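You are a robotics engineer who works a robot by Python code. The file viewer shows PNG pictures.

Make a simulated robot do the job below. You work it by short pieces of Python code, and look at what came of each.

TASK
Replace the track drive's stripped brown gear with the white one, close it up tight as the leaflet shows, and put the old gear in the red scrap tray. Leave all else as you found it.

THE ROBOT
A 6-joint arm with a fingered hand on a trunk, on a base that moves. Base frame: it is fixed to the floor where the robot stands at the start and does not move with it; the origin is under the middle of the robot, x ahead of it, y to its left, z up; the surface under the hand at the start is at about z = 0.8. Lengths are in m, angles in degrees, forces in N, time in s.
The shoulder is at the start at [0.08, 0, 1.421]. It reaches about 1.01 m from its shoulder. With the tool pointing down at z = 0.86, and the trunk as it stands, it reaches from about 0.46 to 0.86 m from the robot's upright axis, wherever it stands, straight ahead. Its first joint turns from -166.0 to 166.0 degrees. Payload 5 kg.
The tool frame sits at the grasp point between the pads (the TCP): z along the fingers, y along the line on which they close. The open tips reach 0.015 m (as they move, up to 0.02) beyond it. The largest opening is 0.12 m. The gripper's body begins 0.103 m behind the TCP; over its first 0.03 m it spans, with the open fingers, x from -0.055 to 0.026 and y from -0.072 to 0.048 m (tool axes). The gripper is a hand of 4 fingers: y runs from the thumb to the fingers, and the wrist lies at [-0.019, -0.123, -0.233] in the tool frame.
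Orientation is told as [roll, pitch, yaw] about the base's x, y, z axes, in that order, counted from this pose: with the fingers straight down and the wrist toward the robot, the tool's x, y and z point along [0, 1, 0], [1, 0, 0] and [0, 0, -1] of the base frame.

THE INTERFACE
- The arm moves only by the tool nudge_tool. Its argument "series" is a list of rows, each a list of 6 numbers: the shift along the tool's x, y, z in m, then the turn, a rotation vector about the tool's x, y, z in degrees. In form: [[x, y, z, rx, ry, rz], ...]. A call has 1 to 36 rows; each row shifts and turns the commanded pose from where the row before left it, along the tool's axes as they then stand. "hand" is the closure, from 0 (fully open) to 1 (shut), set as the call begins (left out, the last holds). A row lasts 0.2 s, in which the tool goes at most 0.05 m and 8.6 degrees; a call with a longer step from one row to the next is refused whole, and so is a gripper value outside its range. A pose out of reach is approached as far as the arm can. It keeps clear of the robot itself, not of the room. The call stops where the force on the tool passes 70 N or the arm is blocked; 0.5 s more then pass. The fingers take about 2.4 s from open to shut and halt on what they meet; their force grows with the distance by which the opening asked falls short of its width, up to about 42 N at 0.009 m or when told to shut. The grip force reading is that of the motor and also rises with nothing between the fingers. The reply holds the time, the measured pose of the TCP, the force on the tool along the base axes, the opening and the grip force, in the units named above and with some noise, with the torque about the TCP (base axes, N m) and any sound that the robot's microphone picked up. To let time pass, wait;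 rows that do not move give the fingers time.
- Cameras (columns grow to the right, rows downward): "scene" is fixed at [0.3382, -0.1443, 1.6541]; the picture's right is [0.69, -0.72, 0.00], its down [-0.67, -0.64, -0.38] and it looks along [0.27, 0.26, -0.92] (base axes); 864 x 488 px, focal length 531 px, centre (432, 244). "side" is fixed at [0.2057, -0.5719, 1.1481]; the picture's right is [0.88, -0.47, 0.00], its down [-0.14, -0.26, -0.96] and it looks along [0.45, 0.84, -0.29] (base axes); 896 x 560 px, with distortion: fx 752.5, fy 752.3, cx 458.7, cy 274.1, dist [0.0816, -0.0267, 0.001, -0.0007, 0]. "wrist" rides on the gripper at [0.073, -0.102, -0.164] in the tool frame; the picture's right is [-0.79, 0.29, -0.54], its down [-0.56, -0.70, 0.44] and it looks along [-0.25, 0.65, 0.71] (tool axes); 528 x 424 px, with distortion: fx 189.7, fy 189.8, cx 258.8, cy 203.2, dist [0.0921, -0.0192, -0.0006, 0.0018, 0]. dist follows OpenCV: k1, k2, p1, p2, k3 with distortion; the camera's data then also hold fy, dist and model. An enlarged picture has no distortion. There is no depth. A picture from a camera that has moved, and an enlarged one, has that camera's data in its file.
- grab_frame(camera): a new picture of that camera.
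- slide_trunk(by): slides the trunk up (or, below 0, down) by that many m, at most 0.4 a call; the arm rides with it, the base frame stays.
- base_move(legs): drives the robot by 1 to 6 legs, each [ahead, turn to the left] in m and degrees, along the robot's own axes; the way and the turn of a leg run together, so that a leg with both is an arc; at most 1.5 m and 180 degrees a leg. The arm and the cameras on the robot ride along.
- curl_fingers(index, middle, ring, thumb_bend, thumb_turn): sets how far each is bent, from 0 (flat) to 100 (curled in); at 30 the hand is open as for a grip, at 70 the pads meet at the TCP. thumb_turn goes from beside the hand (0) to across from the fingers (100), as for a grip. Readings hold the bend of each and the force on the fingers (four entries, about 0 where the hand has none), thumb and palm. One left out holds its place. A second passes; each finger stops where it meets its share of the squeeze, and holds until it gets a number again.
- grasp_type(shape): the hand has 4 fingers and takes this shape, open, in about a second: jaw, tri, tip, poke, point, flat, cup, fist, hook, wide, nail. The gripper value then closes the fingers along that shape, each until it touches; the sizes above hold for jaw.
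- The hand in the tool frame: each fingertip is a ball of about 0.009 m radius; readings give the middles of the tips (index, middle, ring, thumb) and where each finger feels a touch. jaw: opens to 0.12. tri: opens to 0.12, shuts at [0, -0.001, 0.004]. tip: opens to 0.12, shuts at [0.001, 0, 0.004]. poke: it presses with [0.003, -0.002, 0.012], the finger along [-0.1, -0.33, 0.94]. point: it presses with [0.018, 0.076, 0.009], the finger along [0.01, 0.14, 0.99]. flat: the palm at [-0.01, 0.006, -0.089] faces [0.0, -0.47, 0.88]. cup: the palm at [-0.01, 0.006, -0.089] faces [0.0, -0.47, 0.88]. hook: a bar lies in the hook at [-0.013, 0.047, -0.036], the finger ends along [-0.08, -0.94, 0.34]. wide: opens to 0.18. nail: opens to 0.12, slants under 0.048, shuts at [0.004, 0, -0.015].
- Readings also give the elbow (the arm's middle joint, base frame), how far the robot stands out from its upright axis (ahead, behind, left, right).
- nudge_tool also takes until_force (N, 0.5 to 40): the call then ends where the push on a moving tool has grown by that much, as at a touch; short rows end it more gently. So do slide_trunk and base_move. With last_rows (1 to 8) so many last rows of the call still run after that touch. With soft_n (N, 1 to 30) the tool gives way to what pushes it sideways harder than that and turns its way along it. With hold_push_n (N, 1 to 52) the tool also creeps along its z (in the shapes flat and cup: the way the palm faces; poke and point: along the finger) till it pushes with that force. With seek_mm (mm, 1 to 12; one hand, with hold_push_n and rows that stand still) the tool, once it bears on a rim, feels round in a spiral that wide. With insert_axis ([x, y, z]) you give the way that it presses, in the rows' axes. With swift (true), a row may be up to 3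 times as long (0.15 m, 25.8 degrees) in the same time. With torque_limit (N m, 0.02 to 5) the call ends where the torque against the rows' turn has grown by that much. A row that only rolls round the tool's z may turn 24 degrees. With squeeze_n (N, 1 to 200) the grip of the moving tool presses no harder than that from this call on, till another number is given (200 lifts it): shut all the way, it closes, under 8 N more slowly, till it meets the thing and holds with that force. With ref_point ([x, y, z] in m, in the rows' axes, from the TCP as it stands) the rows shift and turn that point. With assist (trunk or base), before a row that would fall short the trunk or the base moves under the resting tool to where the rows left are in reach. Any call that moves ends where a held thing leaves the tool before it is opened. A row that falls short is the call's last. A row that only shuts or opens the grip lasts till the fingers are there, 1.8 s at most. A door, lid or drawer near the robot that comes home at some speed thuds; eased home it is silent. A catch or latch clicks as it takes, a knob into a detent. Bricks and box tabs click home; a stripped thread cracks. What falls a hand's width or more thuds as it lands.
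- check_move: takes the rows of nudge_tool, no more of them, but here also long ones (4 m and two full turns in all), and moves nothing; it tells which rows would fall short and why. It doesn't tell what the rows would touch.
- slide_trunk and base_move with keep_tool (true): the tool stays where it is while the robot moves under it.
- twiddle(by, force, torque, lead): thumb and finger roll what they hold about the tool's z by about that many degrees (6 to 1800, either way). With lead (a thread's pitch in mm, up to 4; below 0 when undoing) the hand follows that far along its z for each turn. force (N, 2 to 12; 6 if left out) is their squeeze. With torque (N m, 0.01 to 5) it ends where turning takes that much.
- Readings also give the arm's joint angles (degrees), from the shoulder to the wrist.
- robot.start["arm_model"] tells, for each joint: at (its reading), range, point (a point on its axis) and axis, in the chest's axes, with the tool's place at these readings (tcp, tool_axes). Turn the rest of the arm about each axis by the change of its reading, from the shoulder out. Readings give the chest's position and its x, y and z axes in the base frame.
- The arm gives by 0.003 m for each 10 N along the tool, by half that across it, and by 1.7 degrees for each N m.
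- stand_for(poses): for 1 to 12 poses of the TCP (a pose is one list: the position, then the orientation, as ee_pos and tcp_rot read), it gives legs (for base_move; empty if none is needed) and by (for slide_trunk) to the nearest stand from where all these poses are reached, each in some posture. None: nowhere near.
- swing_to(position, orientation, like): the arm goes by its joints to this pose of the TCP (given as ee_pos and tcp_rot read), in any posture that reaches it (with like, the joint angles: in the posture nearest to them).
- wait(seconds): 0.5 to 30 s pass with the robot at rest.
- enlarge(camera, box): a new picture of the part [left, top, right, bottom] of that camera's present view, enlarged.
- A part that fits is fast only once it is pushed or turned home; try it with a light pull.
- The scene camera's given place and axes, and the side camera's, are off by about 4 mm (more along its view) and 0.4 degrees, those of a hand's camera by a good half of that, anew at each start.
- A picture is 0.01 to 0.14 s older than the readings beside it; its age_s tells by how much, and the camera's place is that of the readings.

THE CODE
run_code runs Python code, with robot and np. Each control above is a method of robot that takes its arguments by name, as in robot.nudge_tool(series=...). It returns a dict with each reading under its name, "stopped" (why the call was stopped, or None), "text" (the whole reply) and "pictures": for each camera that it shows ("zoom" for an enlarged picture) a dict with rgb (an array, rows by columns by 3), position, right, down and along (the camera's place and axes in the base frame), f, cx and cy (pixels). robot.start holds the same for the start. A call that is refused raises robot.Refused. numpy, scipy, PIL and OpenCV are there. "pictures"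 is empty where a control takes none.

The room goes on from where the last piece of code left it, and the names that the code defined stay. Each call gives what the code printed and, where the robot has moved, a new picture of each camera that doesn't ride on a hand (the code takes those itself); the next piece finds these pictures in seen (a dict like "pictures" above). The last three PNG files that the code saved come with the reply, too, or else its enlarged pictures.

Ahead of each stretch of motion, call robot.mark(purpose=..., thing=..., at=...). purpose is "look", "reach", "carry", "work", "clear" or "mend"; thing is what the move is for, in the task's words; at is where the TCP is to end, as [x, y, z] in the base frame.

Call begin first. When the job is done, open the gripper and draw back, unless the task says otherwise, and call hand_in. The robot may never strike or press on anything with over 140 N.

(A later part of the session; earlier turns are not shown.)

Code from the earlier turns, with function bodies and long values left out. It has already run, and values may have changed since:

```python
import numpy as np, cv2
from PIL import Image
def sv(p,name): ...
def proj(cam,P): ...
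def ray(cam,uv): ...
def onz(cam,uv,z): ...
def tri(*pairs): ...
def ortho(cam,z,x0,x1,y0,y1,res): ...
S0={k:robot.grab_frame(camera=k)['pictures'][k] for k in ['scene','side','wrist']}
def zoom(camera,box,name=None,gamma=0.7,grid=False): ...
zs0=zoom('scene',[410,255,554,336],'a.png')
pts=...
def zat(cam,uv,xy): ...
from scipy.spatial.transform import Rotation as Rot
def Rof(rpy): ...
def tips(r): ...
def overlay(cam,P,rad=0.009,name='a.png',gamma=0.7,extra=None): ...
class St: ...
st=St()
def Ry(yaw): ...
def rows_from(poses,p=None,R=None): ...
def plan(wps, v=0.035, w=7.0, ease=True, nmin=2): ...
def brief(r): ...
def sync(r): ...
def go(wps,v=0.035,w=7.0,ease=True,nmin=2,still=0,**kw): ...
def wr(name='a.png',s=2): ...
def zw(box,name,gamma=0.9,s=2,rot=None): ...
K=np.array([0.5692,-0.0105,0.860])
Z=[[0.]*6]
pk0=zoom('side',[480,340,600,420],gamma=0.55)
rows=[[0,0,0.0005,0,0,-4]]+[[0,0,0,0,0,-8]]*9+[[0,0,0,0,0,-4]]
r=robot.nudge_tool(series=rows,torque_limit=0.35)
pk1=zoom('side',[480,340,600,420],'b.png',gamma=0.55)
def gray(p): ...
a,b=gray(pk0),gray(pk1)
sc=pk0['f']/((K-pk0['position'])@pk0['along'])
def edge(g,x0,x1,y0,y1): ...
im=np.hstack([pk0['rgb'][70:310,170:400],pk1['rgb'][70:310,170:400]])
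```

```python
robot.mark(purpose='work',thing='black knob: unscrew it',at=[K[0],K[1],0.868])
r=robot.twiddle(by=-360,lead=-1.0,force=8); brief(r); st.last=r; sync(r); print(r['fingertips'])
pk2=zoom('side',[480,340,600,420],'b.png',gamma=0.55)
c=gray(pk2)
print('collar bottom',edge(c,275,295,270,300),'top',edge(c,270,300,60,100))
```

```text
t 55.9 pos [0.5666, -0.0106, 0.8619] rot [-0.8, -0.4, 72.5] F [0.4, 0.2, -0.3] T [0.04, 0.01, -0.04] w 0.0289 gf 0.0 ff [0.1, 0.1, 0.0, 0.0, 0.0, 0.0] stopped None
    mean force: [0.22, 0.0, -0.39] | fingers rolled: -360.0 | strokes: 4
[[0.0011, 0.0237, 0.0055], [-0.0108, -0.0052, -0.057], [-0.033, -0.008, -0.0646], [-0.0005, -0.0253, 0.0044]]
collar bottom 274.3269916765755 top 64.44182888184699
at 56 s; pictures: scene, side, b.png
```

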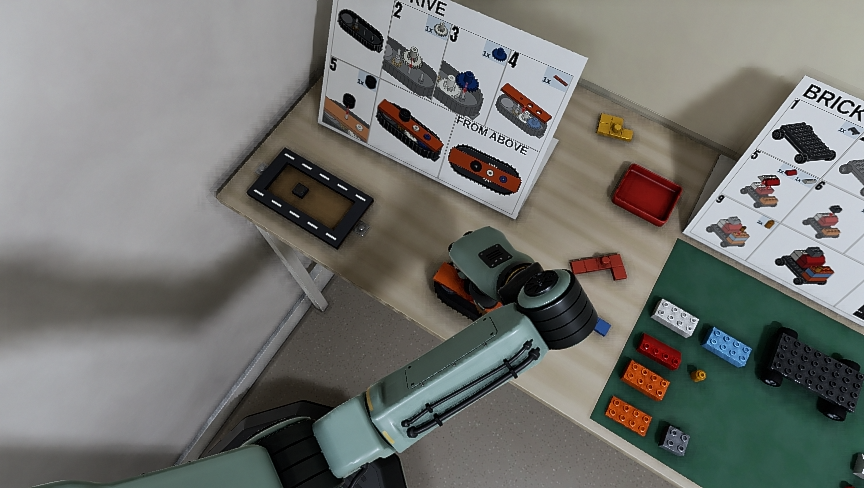

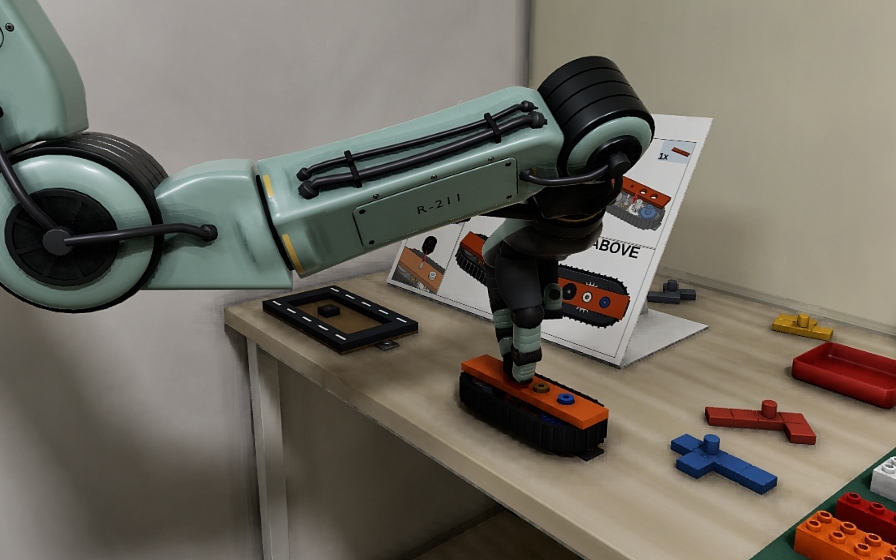

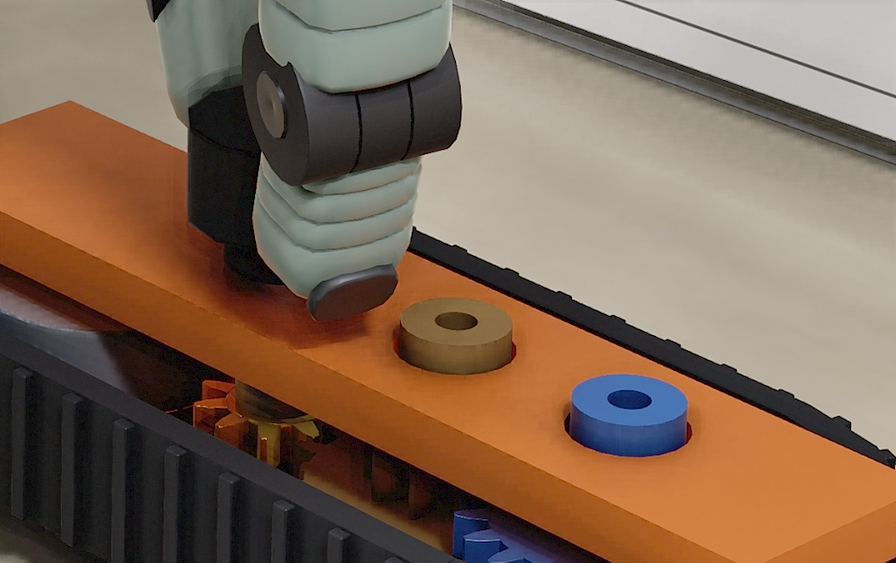

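```python
print('collar bottom',edge(a,245,258,275,298),edge(b,245,258,275,298),edge(c,245,258,272,298))
print('body bottom',edge(a,196,206,215,250),edge(c,196,206,215,250))
w3=wr('a.png')
r=st.last; print(r['joint angles'],r['robot x, y, heading'],r['chest position'])
p=zoom('side',[450,300,600,420]); overlay(p,tips(r)[[0,3]],name='b.png')
```

```text
collar bottom 287.84129692832767 287.0776978417266 295.268115942029
body bottom 238.08719346049045 229.7408536585366
[16.1, 15.6, 0.0, 90.2, 38.2, -100.9, -79.6] [-0.0018, 0.005, -0.1] [0.0003, 0.0004, 1.4205]
at 56 s; pictures: a.png, b.png
```

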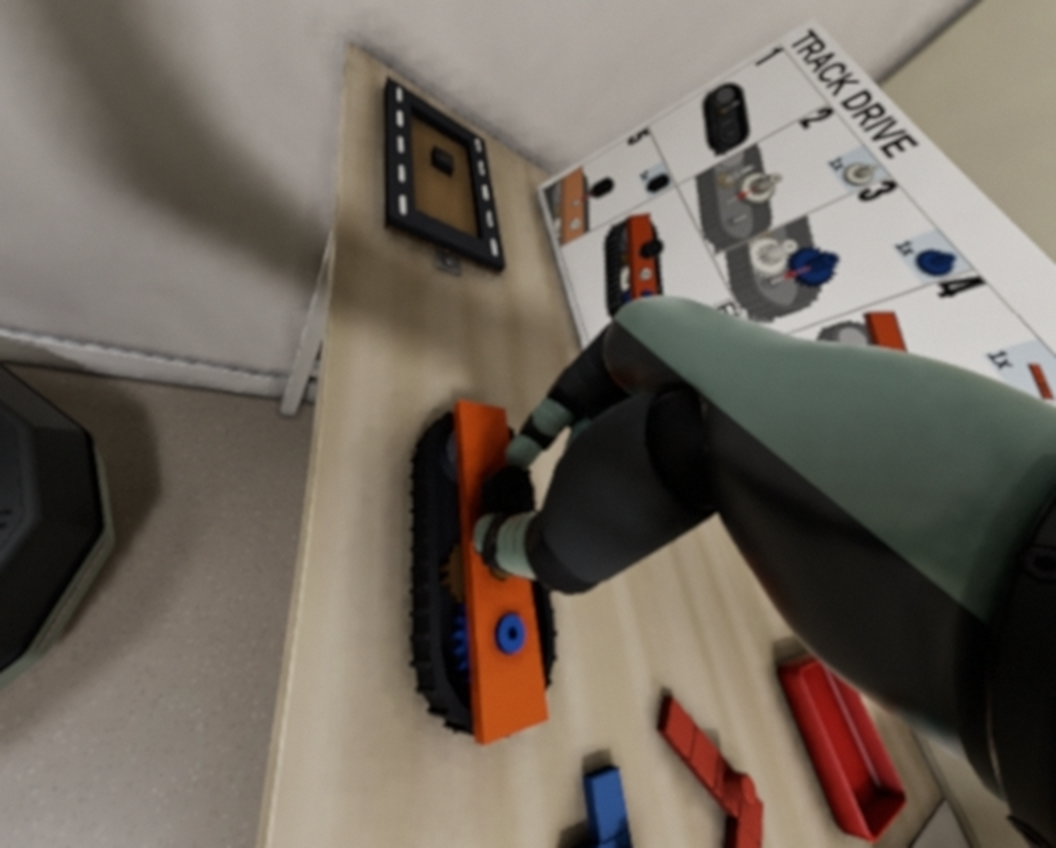

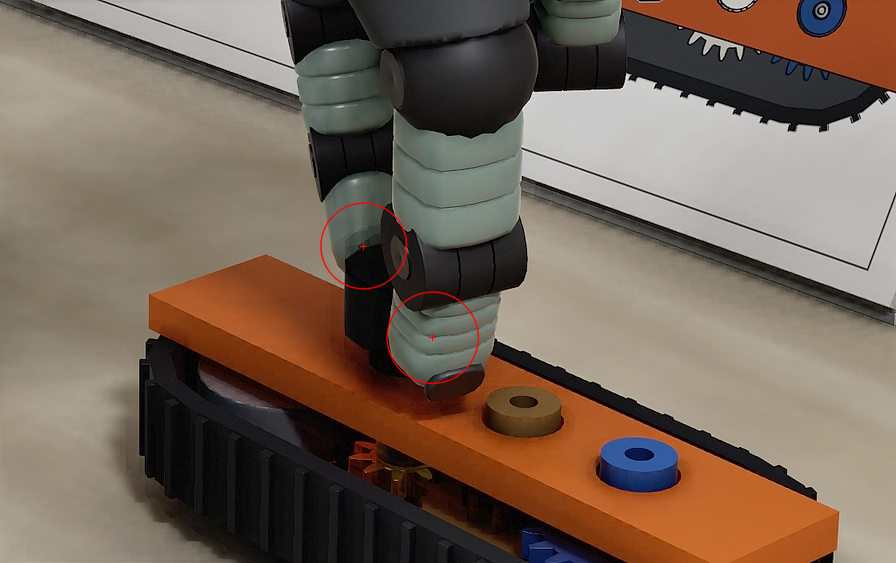

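```python
def roll_rows(total,step=14.0,dz_first=0.0,dz_last=0.0):
    s=np.sign(total); A=abs(total)
    ends=[4.0,8.0]; mid=A-2*sum(ends); n=int(np.ceil(mid/step))
    angs=ends+[mid/n]*n+ends[::-1]
    rows=[[0,0,0,0,0,float(s*x)] for x in angs]
    rows[0][2]=dz_first/2; rows[1][2]=dz_first/2; rows[-1][2]=dz_last/2; rows[-2][2]=dz_last/2
    return rows
turned=440.0
def undo_stroke(back,fwd,down):
    global turned
    r=robot.nudge_tool(series=Z+roll_rows(back,16,dz_first=down),hand=0.71); 
    print('open at',r['ee_pos'],r['tcp_rot'],r['force'],r['stopped'])
    if r['stopped']: return r
    r=robot.nudge_tool(series=Z*2+roll_rows(-fwd,13,dz_first=-0.0003,dz_last=-0.0015)+Z*2,hand=1.0,squeeze_n=11)
    brief(r); turned+=fwd; st.last=r
    return r
robot.mark(purpose='work',thing='black knob: unscrew it',at=[K[0],K[1],0.868])
r=undo_stroke(150,155,0.0005)
pk3=zoom('side',[480,340,600,420],'b.png',gamma=0.55)
print('body bottom',edge(gray(pk3),196,206,205,250))
```

```text
open at [0.5666, -0.0093, 0.861] [1.4, -0.2, -77.4] [0.2, 0.2, -0.6] None
t 63.6 pos [0.5686, -0.0105, 0.8628] rot [-1.3, -0.7, 77.6] F [5.3, -1.3, -3.9] T [0.02, -0.06, -0.03] w 0.0193 gf 10.8 ff [10.0, 0.0, 0.2, 0.0, 9.5, 0.1] stopped None
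    mean force: [5.63, -1.26, -3.64] | touch: [[0.0026, 0.0119, 0.0052], -, -, [-0.0012, -0.0132, 0.0032]] | joints allow a turn about the tool's z of: [170.0, -20.0]
body bottom 227.90639269406392
at 64 s; pictures: scene, side, b.png
```

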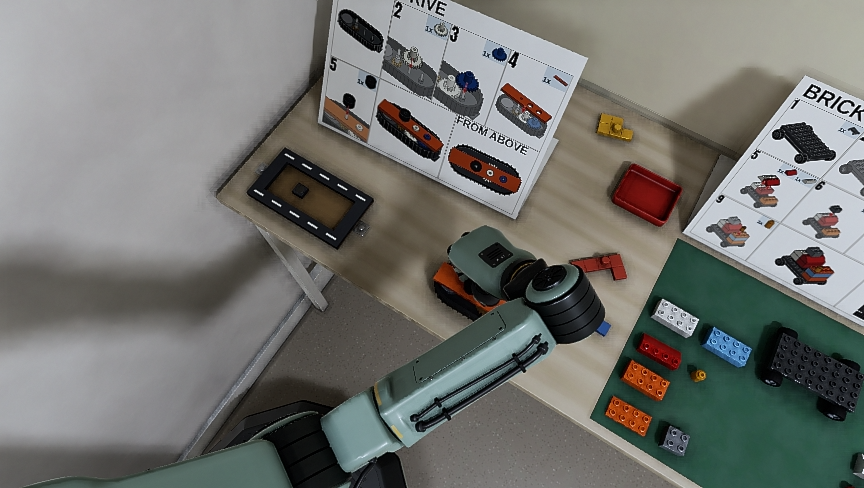

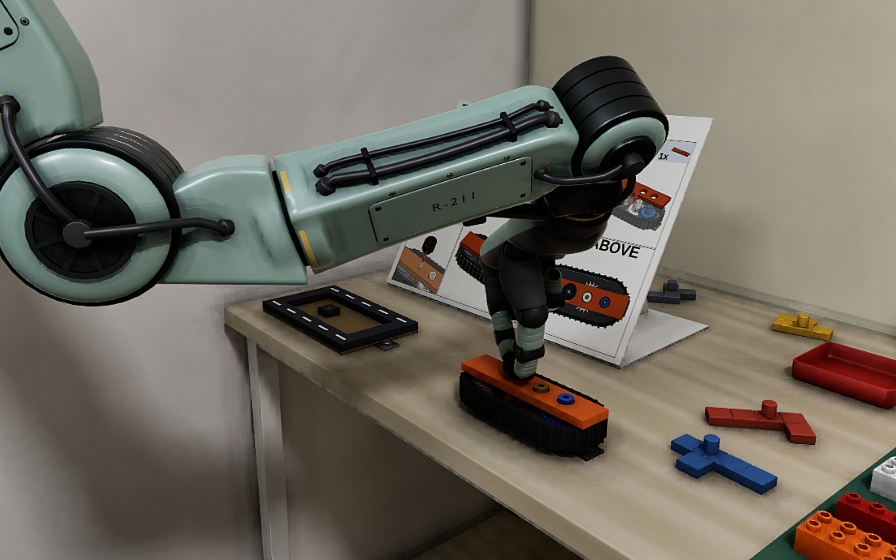

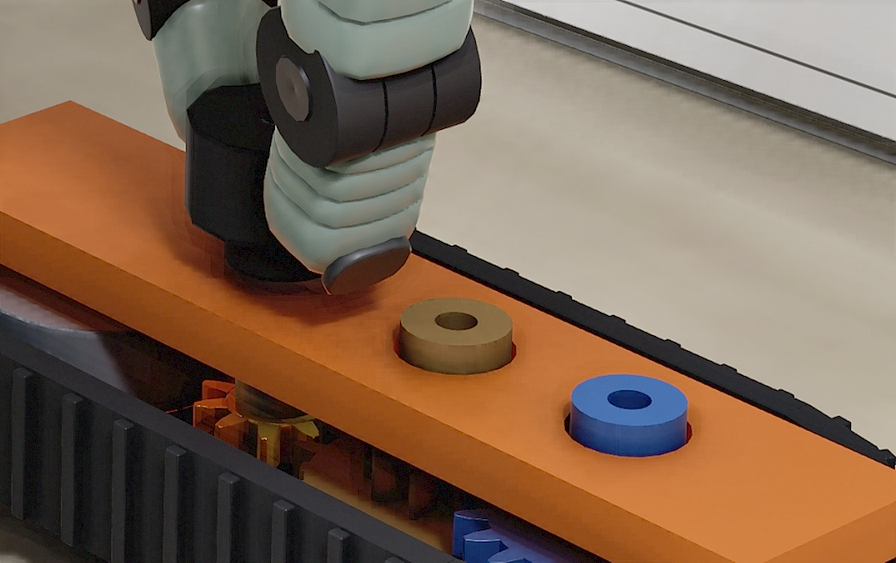

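```python
st.p=np.array([0.5666,-0.0100,0.8628]); st.R=Rot.from_rotvec([0.15,-1.1,0],degrees=True).as_matrix()@Ry(77.6); st.yaw=77.6
def stroke_rows(yaw1,p_first,p_last,step):
    # pure roll about the vertical; small corrections ride on the slow first and last rows
    yaw0=st.yaw; s=np.sign(yaw1-yaw0); A=abs(yaw1-yaw0)
    mid=A-2*11; n=int(np.ceil(mid/step)); cum=np.cumsum([3.5,7.5]+[mid/n]*n+[7.5,3.5])
    p0=st.p.copy(); p_first=np.array(p_first,float); p_last=np.array(p_last,float)
    ps=[(p0+p_first)/2]+[p_first]*(n+1)+[(p_first+p_last)/2,p_last]
    poses=[(q,Ry(yaw0+s*c)) for q,c in zip(ps,cum)]
    rows=np.array(rows_from(poses)); rows[np.abs(rows)<1e-7]=0
    st.p,st.R,st.yaw=p_last.copy(),Ry(yaw1),yaw1
    return rows.tolist()
AX=np.array([0.5692,-0.0105])
def undo_stroke(y0=-78,y1=80):
    global turned
    z=0.8590+turned/360*0.001
    r=robot.nudge_tool(series=Z+stroke_rows(y0,[*AX,z],[*AX,z],16),hand=0.71); 
    print('open at',r['ee_pos'],r['tcp_rot'],r['force'],r['stopped'])
    if r['stopped']: return r
    turned+=y1-y0
    r=robot.nudge_tool(series=Z*2+stroke_rows(y1,[*AX,z+0.0003],[*AX,z+0.0019],13)+Z*2,hand=1.0,squeeze_n=11)
    brief(r); st.last=r
    pk=zoom('side',[480,340,600,420],'b.png',gamma=0.55)
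    print('turned',turned,'body bottom',edge(gray(pk),196,206,150,250))
    return r
r=undo_stroke()
```

```text
open at [0.5707, -0.0098, 0.8619] [0.0, 0.2, -77.9] [-0.2, 0.0, -0.1] None
t 73.2 pos [0.5689, -0.0097, 0.8631] rot [0.1, -0.1, 80.0] F [-4.2, 0.5, -1.2] T [0.02, 0.03, -0.03] w 0.0234 gf 11.1 ff [9.3, 0.1, 0.1, 0.0, 8.9, 0.0] stopped None
    mean force: [-4.76, 0.72, -1.14] | touch: [[0.0006, 0.0121, 0.0039], -, -, [0.0013, -0.0121, 0.0026]] | joints allow a turn about the tool's z of: [180.0, -20.0]
turned 753.0 body bottom 224.7408256880734
at 73 s; pictures: scene, side, b.png
```

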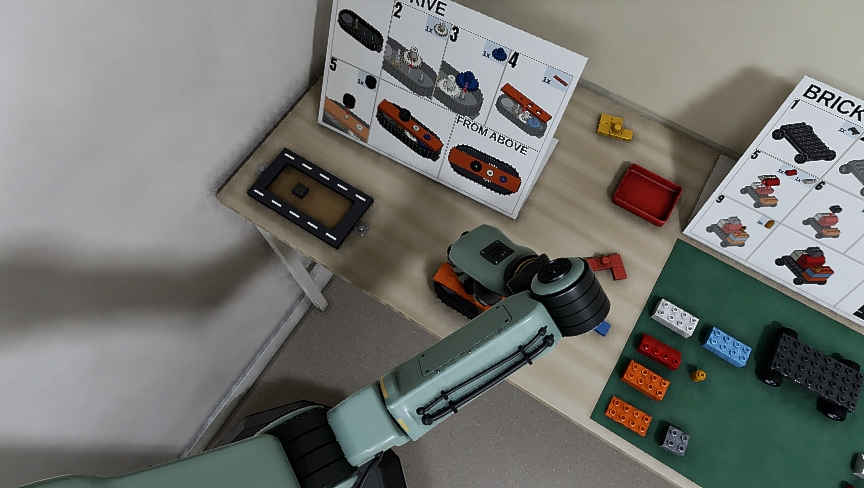

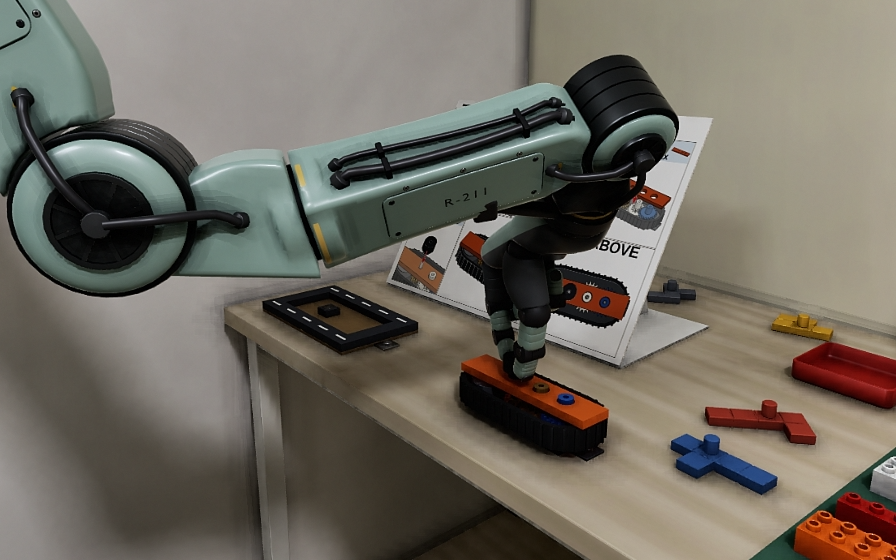

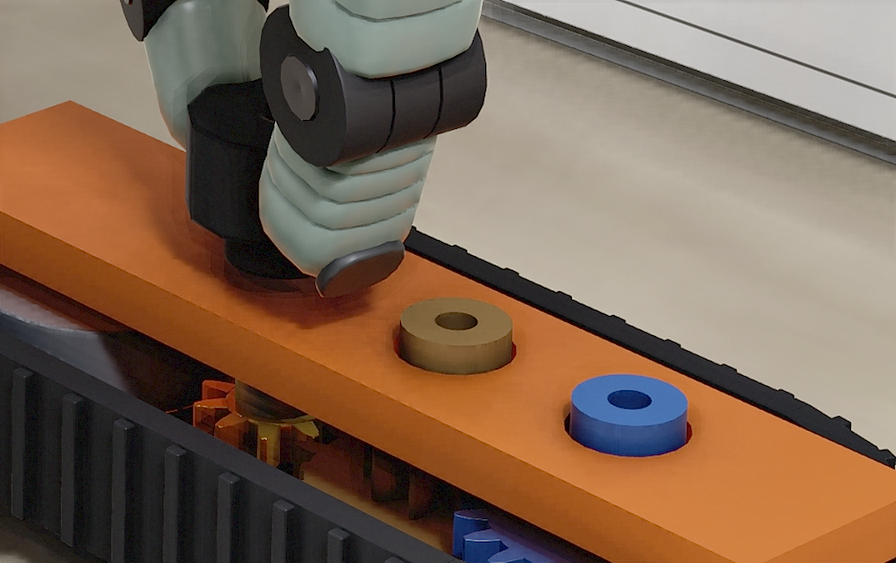

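```python
st.p=st.p+np.array([0.0012,0,0]); AX=np.array([0.5692,-0.0103])
hist=[]
def undo_stroke(y0=-78,y1=80):
    global turned
    z=0.8588+turned/360*0.001
    r=robot.nudge_tool(series=Z+stroke_rows(y0,[*AX,z],[*AX,z],16),hand=0.71); 
    if r['stopped']: brief(r); return r,None
    turned+=y1-y0
    r=robot.nudge_tool(series=Z*2+stroke_rows(y1,[*AX,z+0.0005],[*AX,z+0.0025],13)+Z*2,hand=1.0,squeeze_n=11)
    st.last=r
    pk=zoom('side',[480,340,600,420],'b.png',gamma=0.55)
    ex=238.3-turned/360*6.6
    e=edge(gray(pk),196,206,int(ex-30),int(ex+10))
    print('turned',turned,'edge',round(e,1),'expected',round(ex,1),'F',r.get('mean force'),r['ee_pos'],'w',r['gripper_width'],r['stopped'],[l for l in r['text'].split('\n') if 'sound' in l or 'hear' in l])
    return r,e-ex
for i in range(4):
    r,d=undo_stroke()
    if r['stopped'] or d is None or abs(d)>4 or r['mean force'][2]>-0.9: break
```

```text
turned 911.0 edge 224.6 expected 221.6 F [0.51, 0.35, -2.17] [0.5694, -0.0098, 0.8636] w 0.0207 None []
turned 1069.0 edge 222.9 expected 218.7 F [1.02, -1.5, -2.01] [0.5696, -0.0112, 0.8635] w 0.0222 None []
at 92 s; pictures: scene, side, b.png
```

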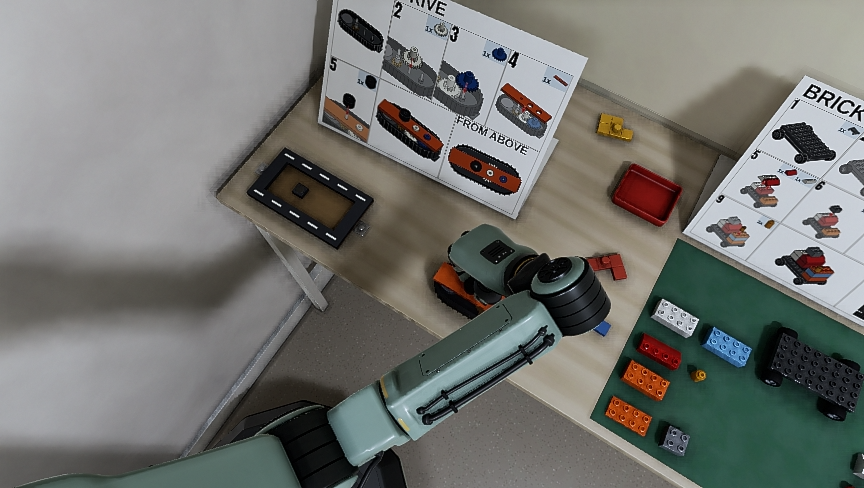

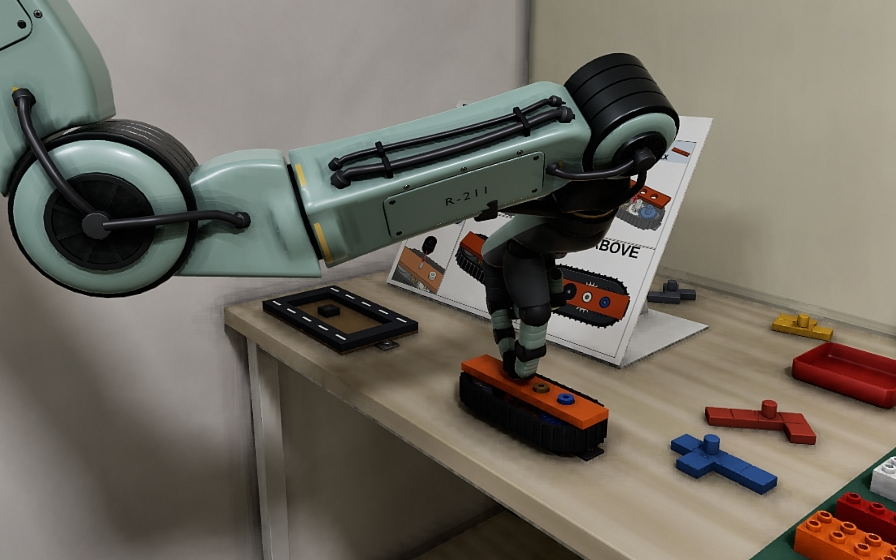

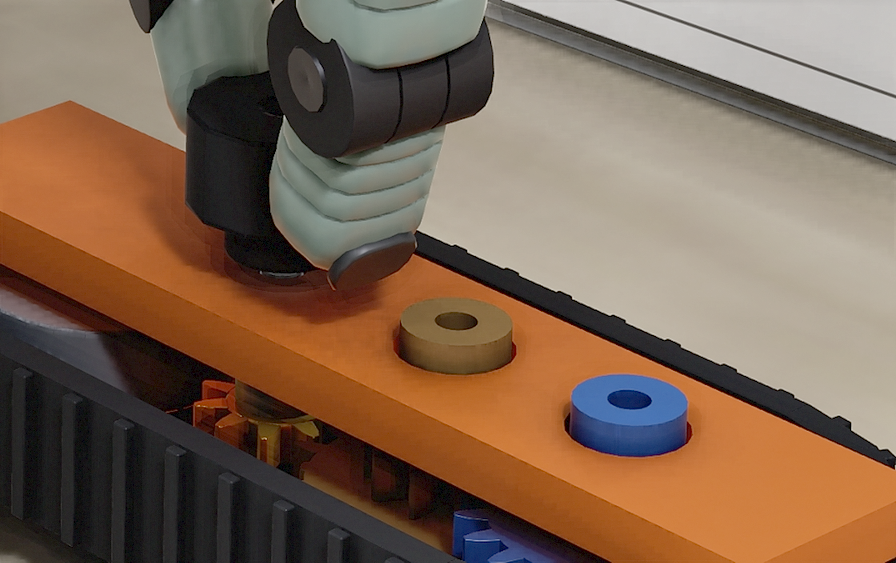

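```python
def collar(pk):
    R=pk['rgb'].astype(float); g=(R[...,0]-R[...,2])[120:300,232:242].mean(1)
    i=len(g)-1
    while i>0 and g[i]>9: i-=1
    return 120+i
print(collar(pk0),collar(pk1),collar(pk3))
def undo_stroke(y0=-78,y1=80):
    global turned
    z=0.8588+turned/360*0.001
    r=robot.nudge_tool(series=Z+stroke_rows(y0,[*AX,z],[*AX,z],16),hand=0.71); 
    if r['stopped']: brief(r); return r,None
    turned+=y1-y0
    r=robot.nudge_tool(series=Z*2+stroke_rows(y1,[*AX,z+0.0005],[*AX,z+0.0025],13)+Z*2,hand=1.0,squeeze_n=11)
    st.last=r
    pk=zoom('side',[480,340,600,420],'b.png',gamma=0.55)
    ex=collar(pk0)-turned/360*6.6
    e=collar(pk)
    print('turned',turned,'edge',round(e,1),'expected',round(ex,1),'F',r.get('mean force'),r['ee_pos'],'w',r['gripper_width'],r['stopped'],[l for l in r['text'].split('\n') if 'sound' in l or 'hear' in l])
    return r,e-ex
for i in range(4):
    r,d=undo_stroke()
    if r['stopped'] or d is None or d<-6 or r['mean force'][2]>-0.9: break
```

```text
281 283 277
turned 1227.0 edge 258 expected 258.5 F [0.81, -0.53, -3.31] [0.5675, -0.0097, 0.8634] w 0.022 None []
turned 1385.0 edge 255 expected 255.6 F [1.05, 0.15, -3.38] [0.5688, -0.011, 0.8645] w 0.0199 None []
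turned 1543.0 edge 240 expected 252.7 F [0.1, 1.19, -0.43] [0.5677, -0.0092, 0.8662] w 0.0208 None []
at 119 s; pictures: scene, side, b.png
```

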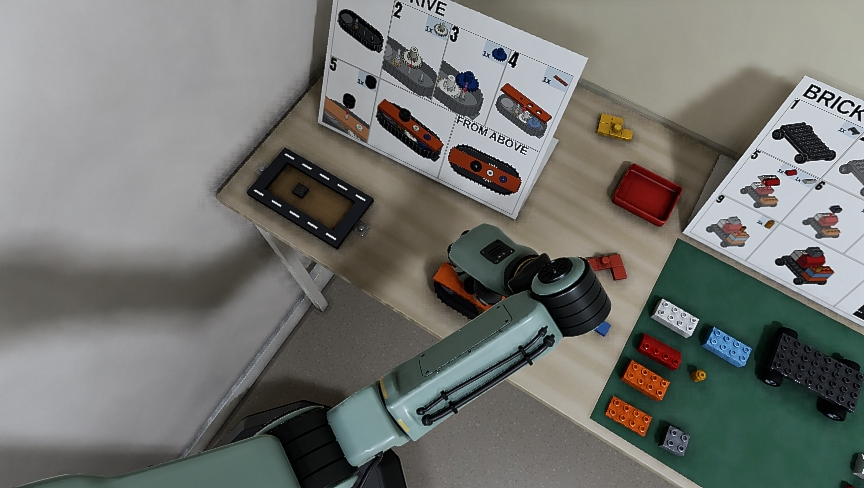

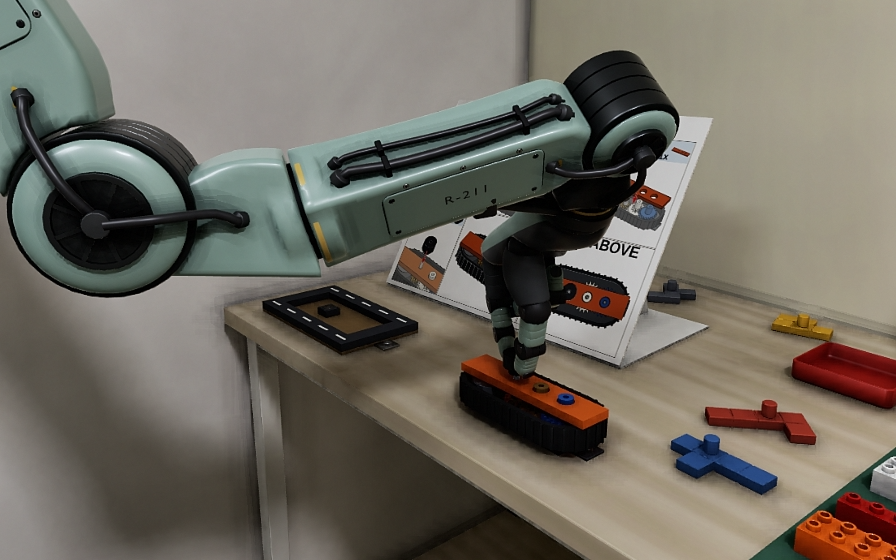

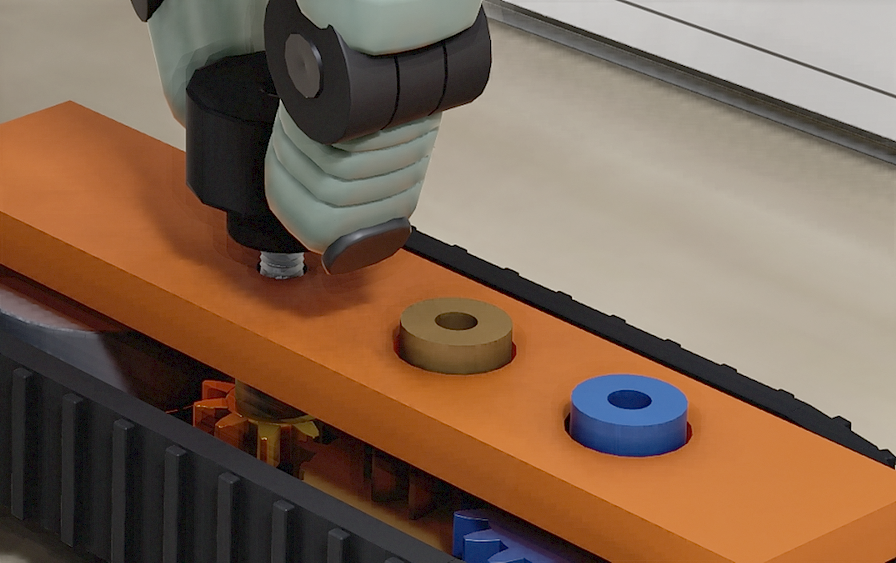

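```python
PK=np.array([0.555,0.125])
robot.mark(purpose='carry',thing='black knob: set it aside on the table',at=[PK[0],PK[1],0.82])
z0=st.p[2]; print(z0)
r=go([([*AX,z0+0.02],None)],v=0.005,until_force=6)
if not r['stopped']:
    pk=zoom('side',[480,320,600,400],'a.png',gamma=0.55); pk_post=pk
    r=go([([AX[0]-0.003,AX[1]+0.03,0.905],62),([PK[0],PK[1]-0.015,0.885],18),([*PK,0.830],12)],v=0.03,w=7)
    r=go([([*PK,0.814],None)],v=0.002,ease=False,until_force=2)
    p=zoom('side',[380,290,520,400],'b.png')
```

```text
0.8651472222222222
t 120.1 pos [0.5694, -0.0106, 0.8847] rot [0.0, -0.2, 79.8] F [-0.8, -1.1, -0.8] T [-0.01, 0.03, 0.0] w 0.0208 gf 10.9 ff [9.7, 0.0, 0.0, 0.0, 9.7, 0.0] stopped None
    touch: [[0.0019, 0.0118, 0.0043], -, -, [-0.0008, -0.0128, 0.0029]] | joints allow a turn about the tool's z of: [170.0, -10.0]
    cmd [ 0.5692 -0.0103  0.8851] err mm [ 0.2 -0.3 -0.4]
t 123.3 pos [0.5563, 0.1256, 0.83] rot [0.2, 0.4, 11.9] F [0.1, 0.4, -0.8] T [0.02, 0.01, -0.04] w 0.0188 gf 10.7 ff [9.8, 0.0, 0.0, 0.0, 9.7, 0.0] stopped None
    touch: [[0.0017, 0.0106, 0.0045], -, -, [-0.0018, -0.014, 0.0029]] | joints allow a turn about the tool's z of: [100.0, -120.0]
    cmd [0.555 0.125 0.83 ] err mm [1.3 0.6 0. ]
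t 125.5 pos [0.555, 0.1267, 0.8193] rot [0.2, 0.2, 12.0] F [0.9, -0.4, 0.1] T [0.0, 0.0, 0.0] w 0.0187 gf 10.9 ff [10.0, 0.0, 0.0, 0.0, 10.0, 0.1] stopped stopped in row 8: the force on the tool changed by as much as was asked; the commanded pose now lies on the row's line, as far along as the tool got
    touch: [[0.0023, 0.0114, 0.0047], -, -, [-0.0009, -0.0139, 0.003]] | joints allow a turn about the tool's z of: [110.0, -130.0] | stopped in row 8: the force on the tool changed by as much as was asked; the commanded pose now lies on the row's line, as far along as the tool got
    cmd [0.555  0.1267 0.8193] err mm [0. 0. 0.]
at 125 s; pictures: scene, side, a.png, b.png
```

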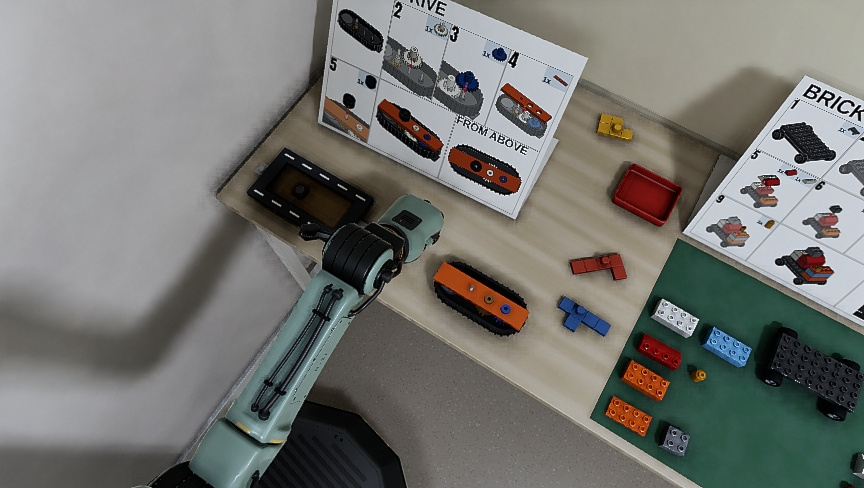

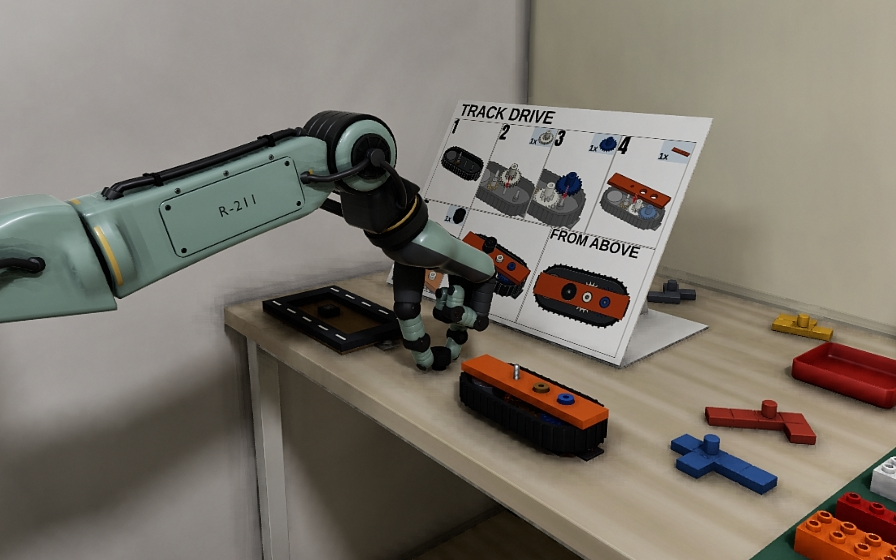

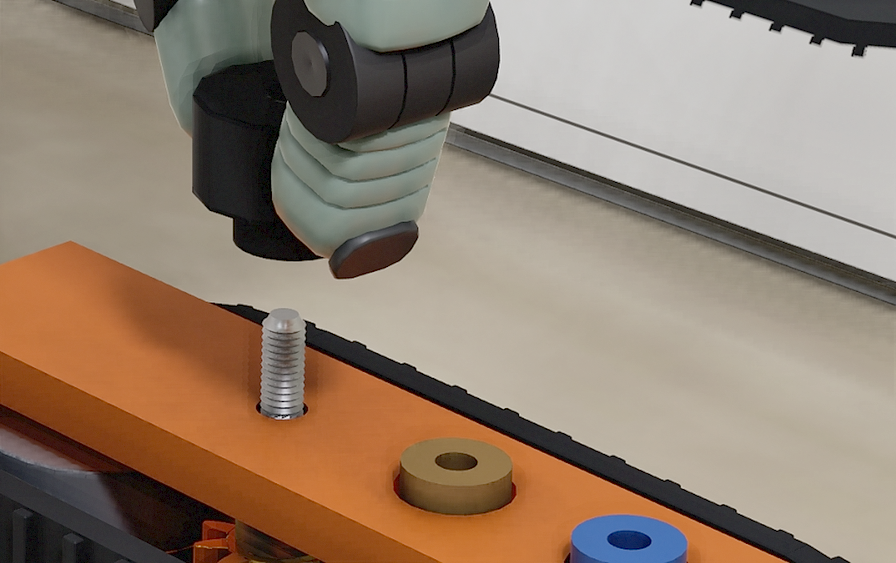

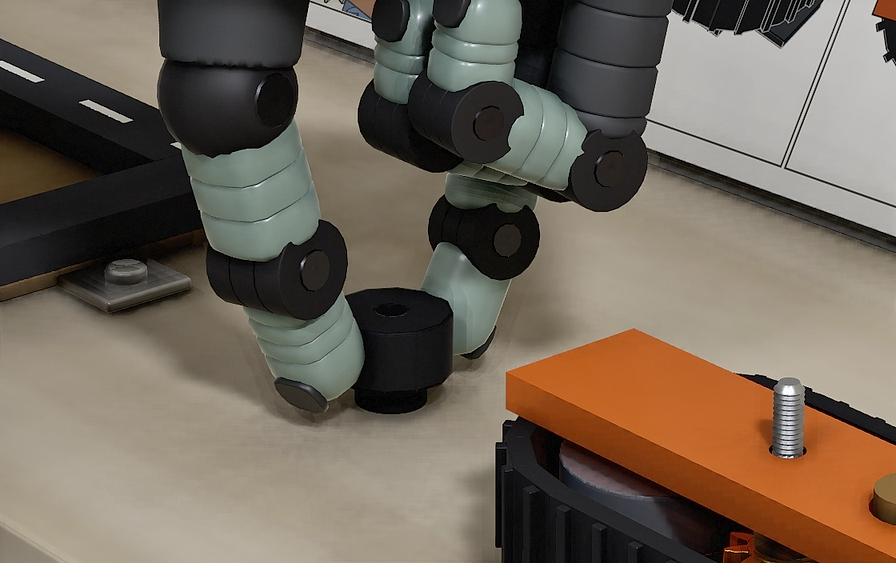

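```python
st.p=np.array([0.555,0.125,0.8193]); st.R=Ry(12)
def go(wps,v=0.035,w=7.0,ease=True,nmin=2,still=0,pre=0,**kw):
    p0=st.p.copy(); R0_=st.R.copy()
    rows,poses=plan(wps,v,w,ease,nmin)
    rows=[[0.]*6]*pre+rows+[[0.]*6]*still
    assert len(rows)<=36,len(rows)
    r=robot.nudge_tool(series=rows,**kw); st.last=r
    if r['stopped'] and "row's line" in r['stopped']:
        m=np.array(r['ee_pos']); best=None; pp=[(p0,R0_)]+poses
        for (a,A),(b,B_) in zip(pp[:-1],pp[1:]):
            d=b-a; t=np.clip((m-a)@d/max(d@d,1e-12),0,1); q=a+t*d; e=np.linalg.norm(q-m)
            if best is None or e<best[0]: best=(e,q,B_)
        st.p,st.R=best[1].copy(),best[2].copy()
    elif r['stopped'] or any(k in kw for k in ('hold_push_n','soft_n')): sync(r)
    else: st.p,st.R=poses[-1][0].copy(),poses[-1][1].copy()
    brief(r); print('    cmd',st.p.round(4),'err mm',((np.array(r['ee_pos'])-st.p)*1000).round(1))
    return r
# drive frame: u across (away from robot), v along (to the left)
th=np.radians(12.0); U=np.array([np.cos(th),np.sin(th),0]); V=np.array([-np.sin(th),np.cos(th),0])
def dortho(cam,z,O,name=None,ur=(-0.05,0.05),vr=(-0.115,0.08),res=0.0002,gamma=0.5):
    us=np.arange(ur[1],ur[0],-res); vs=np.arange(vr[1],vr[0],-res)
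    A,B_=np.meshgrid(us,vs,indexing='ij')
    P=np.array([O[0],O[1],z])+A.reshape(-1,1)*U+B_.reshape(-1,1)*V
    uv=proj(cam,P).reshape(A.shape+(2,)).astype(np.float32)
    im=cv2.remap(cam['rgb'],uv[...,0],uv[...,1],cv2.INTER_CUBIC)
    im=(255*(im/255.)**gamma).astype(np.uint8).copy()
    for u in np.arange(np.ceil(ur[0]*100)/100,ur[1],0.01):
        r_=int(round((ur[1]-u)/res)); im[min(r_,im.shape[0]-1),::6]=(0,255,0); cv2.putText(im,'%d'%round(u*1000),(2,r_),0,0.4,(255,255,0),1)
    for v_ in np.arange(np.ceil(vr[0]*100)/100,vr[1],0.01):
        c_=int(round((vr[1]-v_)/res)); im[::6,min(c_,im.shape[1]-1)]=(0,255,0); cv2.putText(im,'%d'%round(v_*1000),(c_,12),0,0.4,(255,255,0),1)
    if name: Image.fromarray(im).save(name)
    return im
zs1=zoom('scene',[408,250,556,340])
# scene camera shifted so that its knob top falls on the robot's knob position
dS=np.array([0.5692,-0.0103,0.860])-onz(zs0,pts['knob'][0],0.860); print(dS)
def fixS(c):
    c=dict(c); c['position']=np.asarray(c['position'])+dS; return c
dortho(fixS(zs1),0.831,AX,'a.png'); dortho(fixS(zs1),0.839,AX,'b.png')
zf=zoom('scene',[235,135,385,255]); 
dortho(fixS(S0['scene']),0.813,[0.52,0.32],'c.png',ur=(-0.1,0.1),vr=(-0.14,0.14),res=0.0003)
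```

```text
[0.00248051 0.00070741 0.        ]
at 125 s; pictures: a.png, b.png, c.png
```

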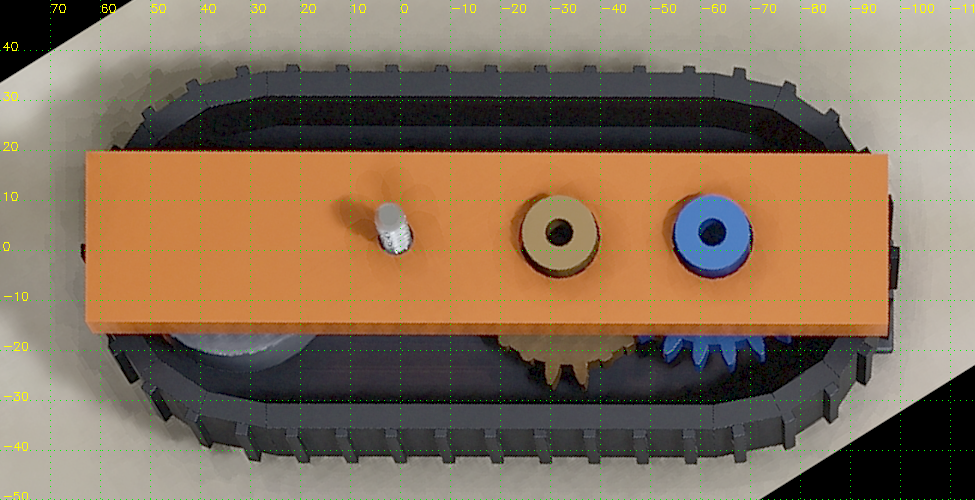

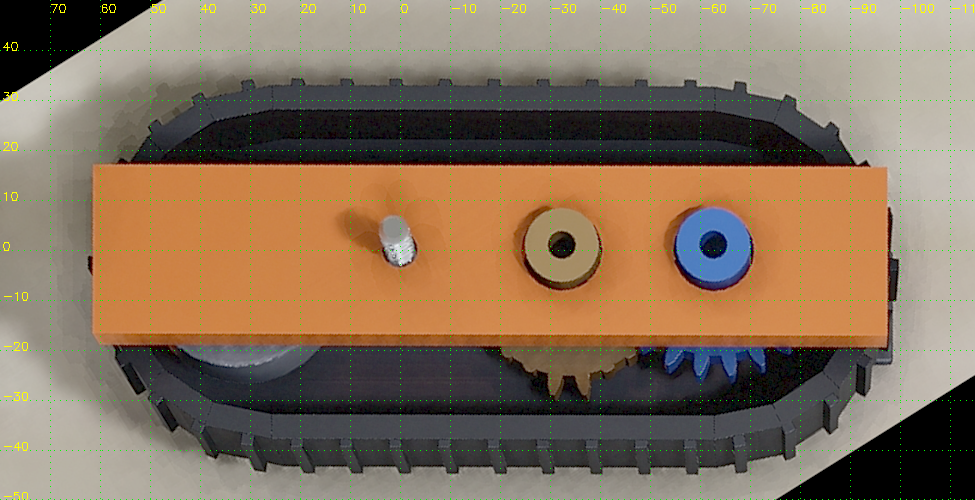

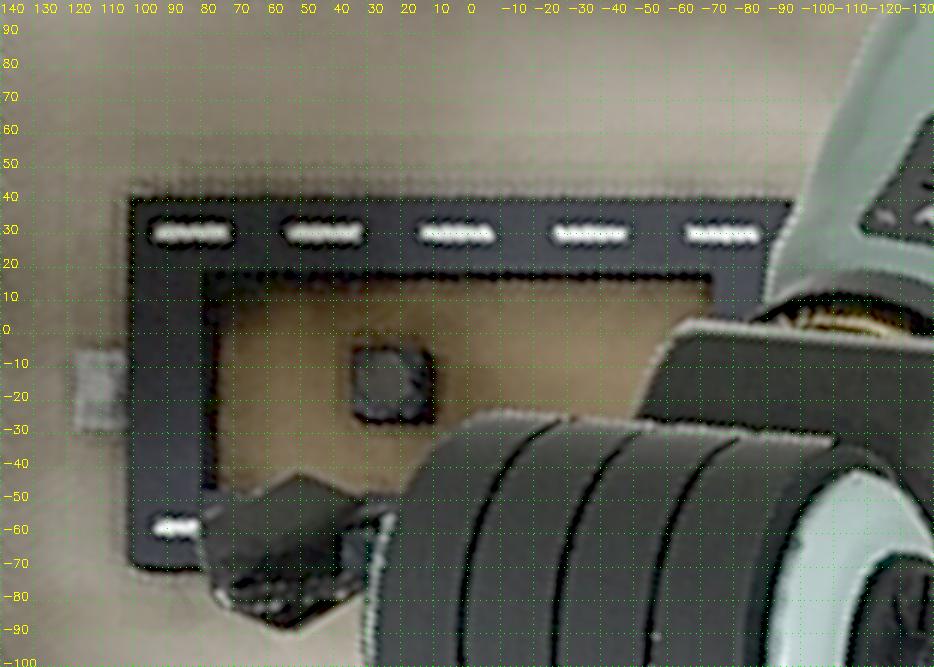

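```python
robot.mark(purpose='clear',thing='black knob',at=[0.56,0.09,0.885])
r=robot.nudge_tool(series=Z*2,hand=0.66); brief(r)
r=go([([*PK,0.855],None),([0.561,0.085,0.888],None)],v=0.025)
CV=np.array([*AX,0])+V*(-0.018); print(CV)
robot.mark(purpose='reach',thing='orange cover',at=[CV[0],CV[1],0.845])
r=robot.grasp_type(shape='tri'); brief(r); print(r['fingertips'])
r=go([([CV[0]-0.002,CV[1]+0.015,0.885],12),([CV[0],CV[1],0.862],12)],v=0.025,hand=0.665,still=4)
print(r['fingertips'],r['bend'])
p=zoom('side',[455,300,615,440]); overlay(p,tips(r)[[0,1,3]],name='a.png')
pc3=zw([205,200,305,300],'b.png',gamma=0.7)
```

```text
t 127.0 pos [0.5551, 0.1267, 0.8189] rot [0.2, 0.4, 12.1] F [-0.2, 0.1, 0.0] T [-0.02, 0.0, 0.01] w 0.0392 gf 0.2 ff [0.0, 0.1, 0.0, 0.1, 0.1, 0.0] stopped None
    mean force: [0.0, 0.02, 0.6] | joints allow a turn about the tool's z of: [110.0, -130.0]
t 128.6 pos [0.5617, 0.0845, 0.8873] rot [0.2, 0.3, 12.0] F [-0.1, -0.2, 0.2] T [0.03, 0.03, 0.01] w 0.0392 gf 0.1 ff [0.0, 0.0, 0.0, 0.0, 0.0, 0.1] stopped None
    joints allow a turn about the tool's z of: [90.0, -90.0]
    cmd [0.561 0.085 0.888] err mm [ 0.7 -0.5 -0.7]
[ 0.57294241 -0.02790666  0.        ]
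t 129.5 pos [0.5615, 0.0849, 0.8873] rot [0.2, 0.3, 12.0] F [-0.2, 0.1, -0.8] T [0.0, -0.01, -0.03] w 0.1108 gf 0.0 ff [0.0, 0.0, 0.0, 0.0, 0.1, 0.1] stopped None
[[0.0113, 0.0674, 0.0034], [-0.0127, 0.0617, 0.0051], [-0.0327, -0.0084, -0.0658], [-0.0002, -0.0686, 0.0029]]
t 132.1 pos [0.5719, -0.0294, 0.861] rot [0.2, 0.3, 12.0] F [0.8, -0.1, -0.1] T [-0.03, -0.01, 0.06] w 0.0393 gf 0.1 ff [0.0, 0.1, 0.0, 0.1, 0.0, 0.0] stopped None
    mean force: [-0.34, 0.0, 0.14] | joints allow a turn about the tool's z of: [110.0, -90.0]
    cmd [ 0.5729 -0.0279  0.862 ] err mm [-1.  -1.5 -1. ]
[[0.0106, 0.0289, 0.0048], [-0.0115, 0.0282, 0.0043], [-0.0327, -0.0084, -0.0658], [-0.0006, -0.0293, 0.0043]] [56.0, 57.0, 95.0, 57.0, 100.0]
at 132 s; pictures: scene, side, a.png, b.png
```

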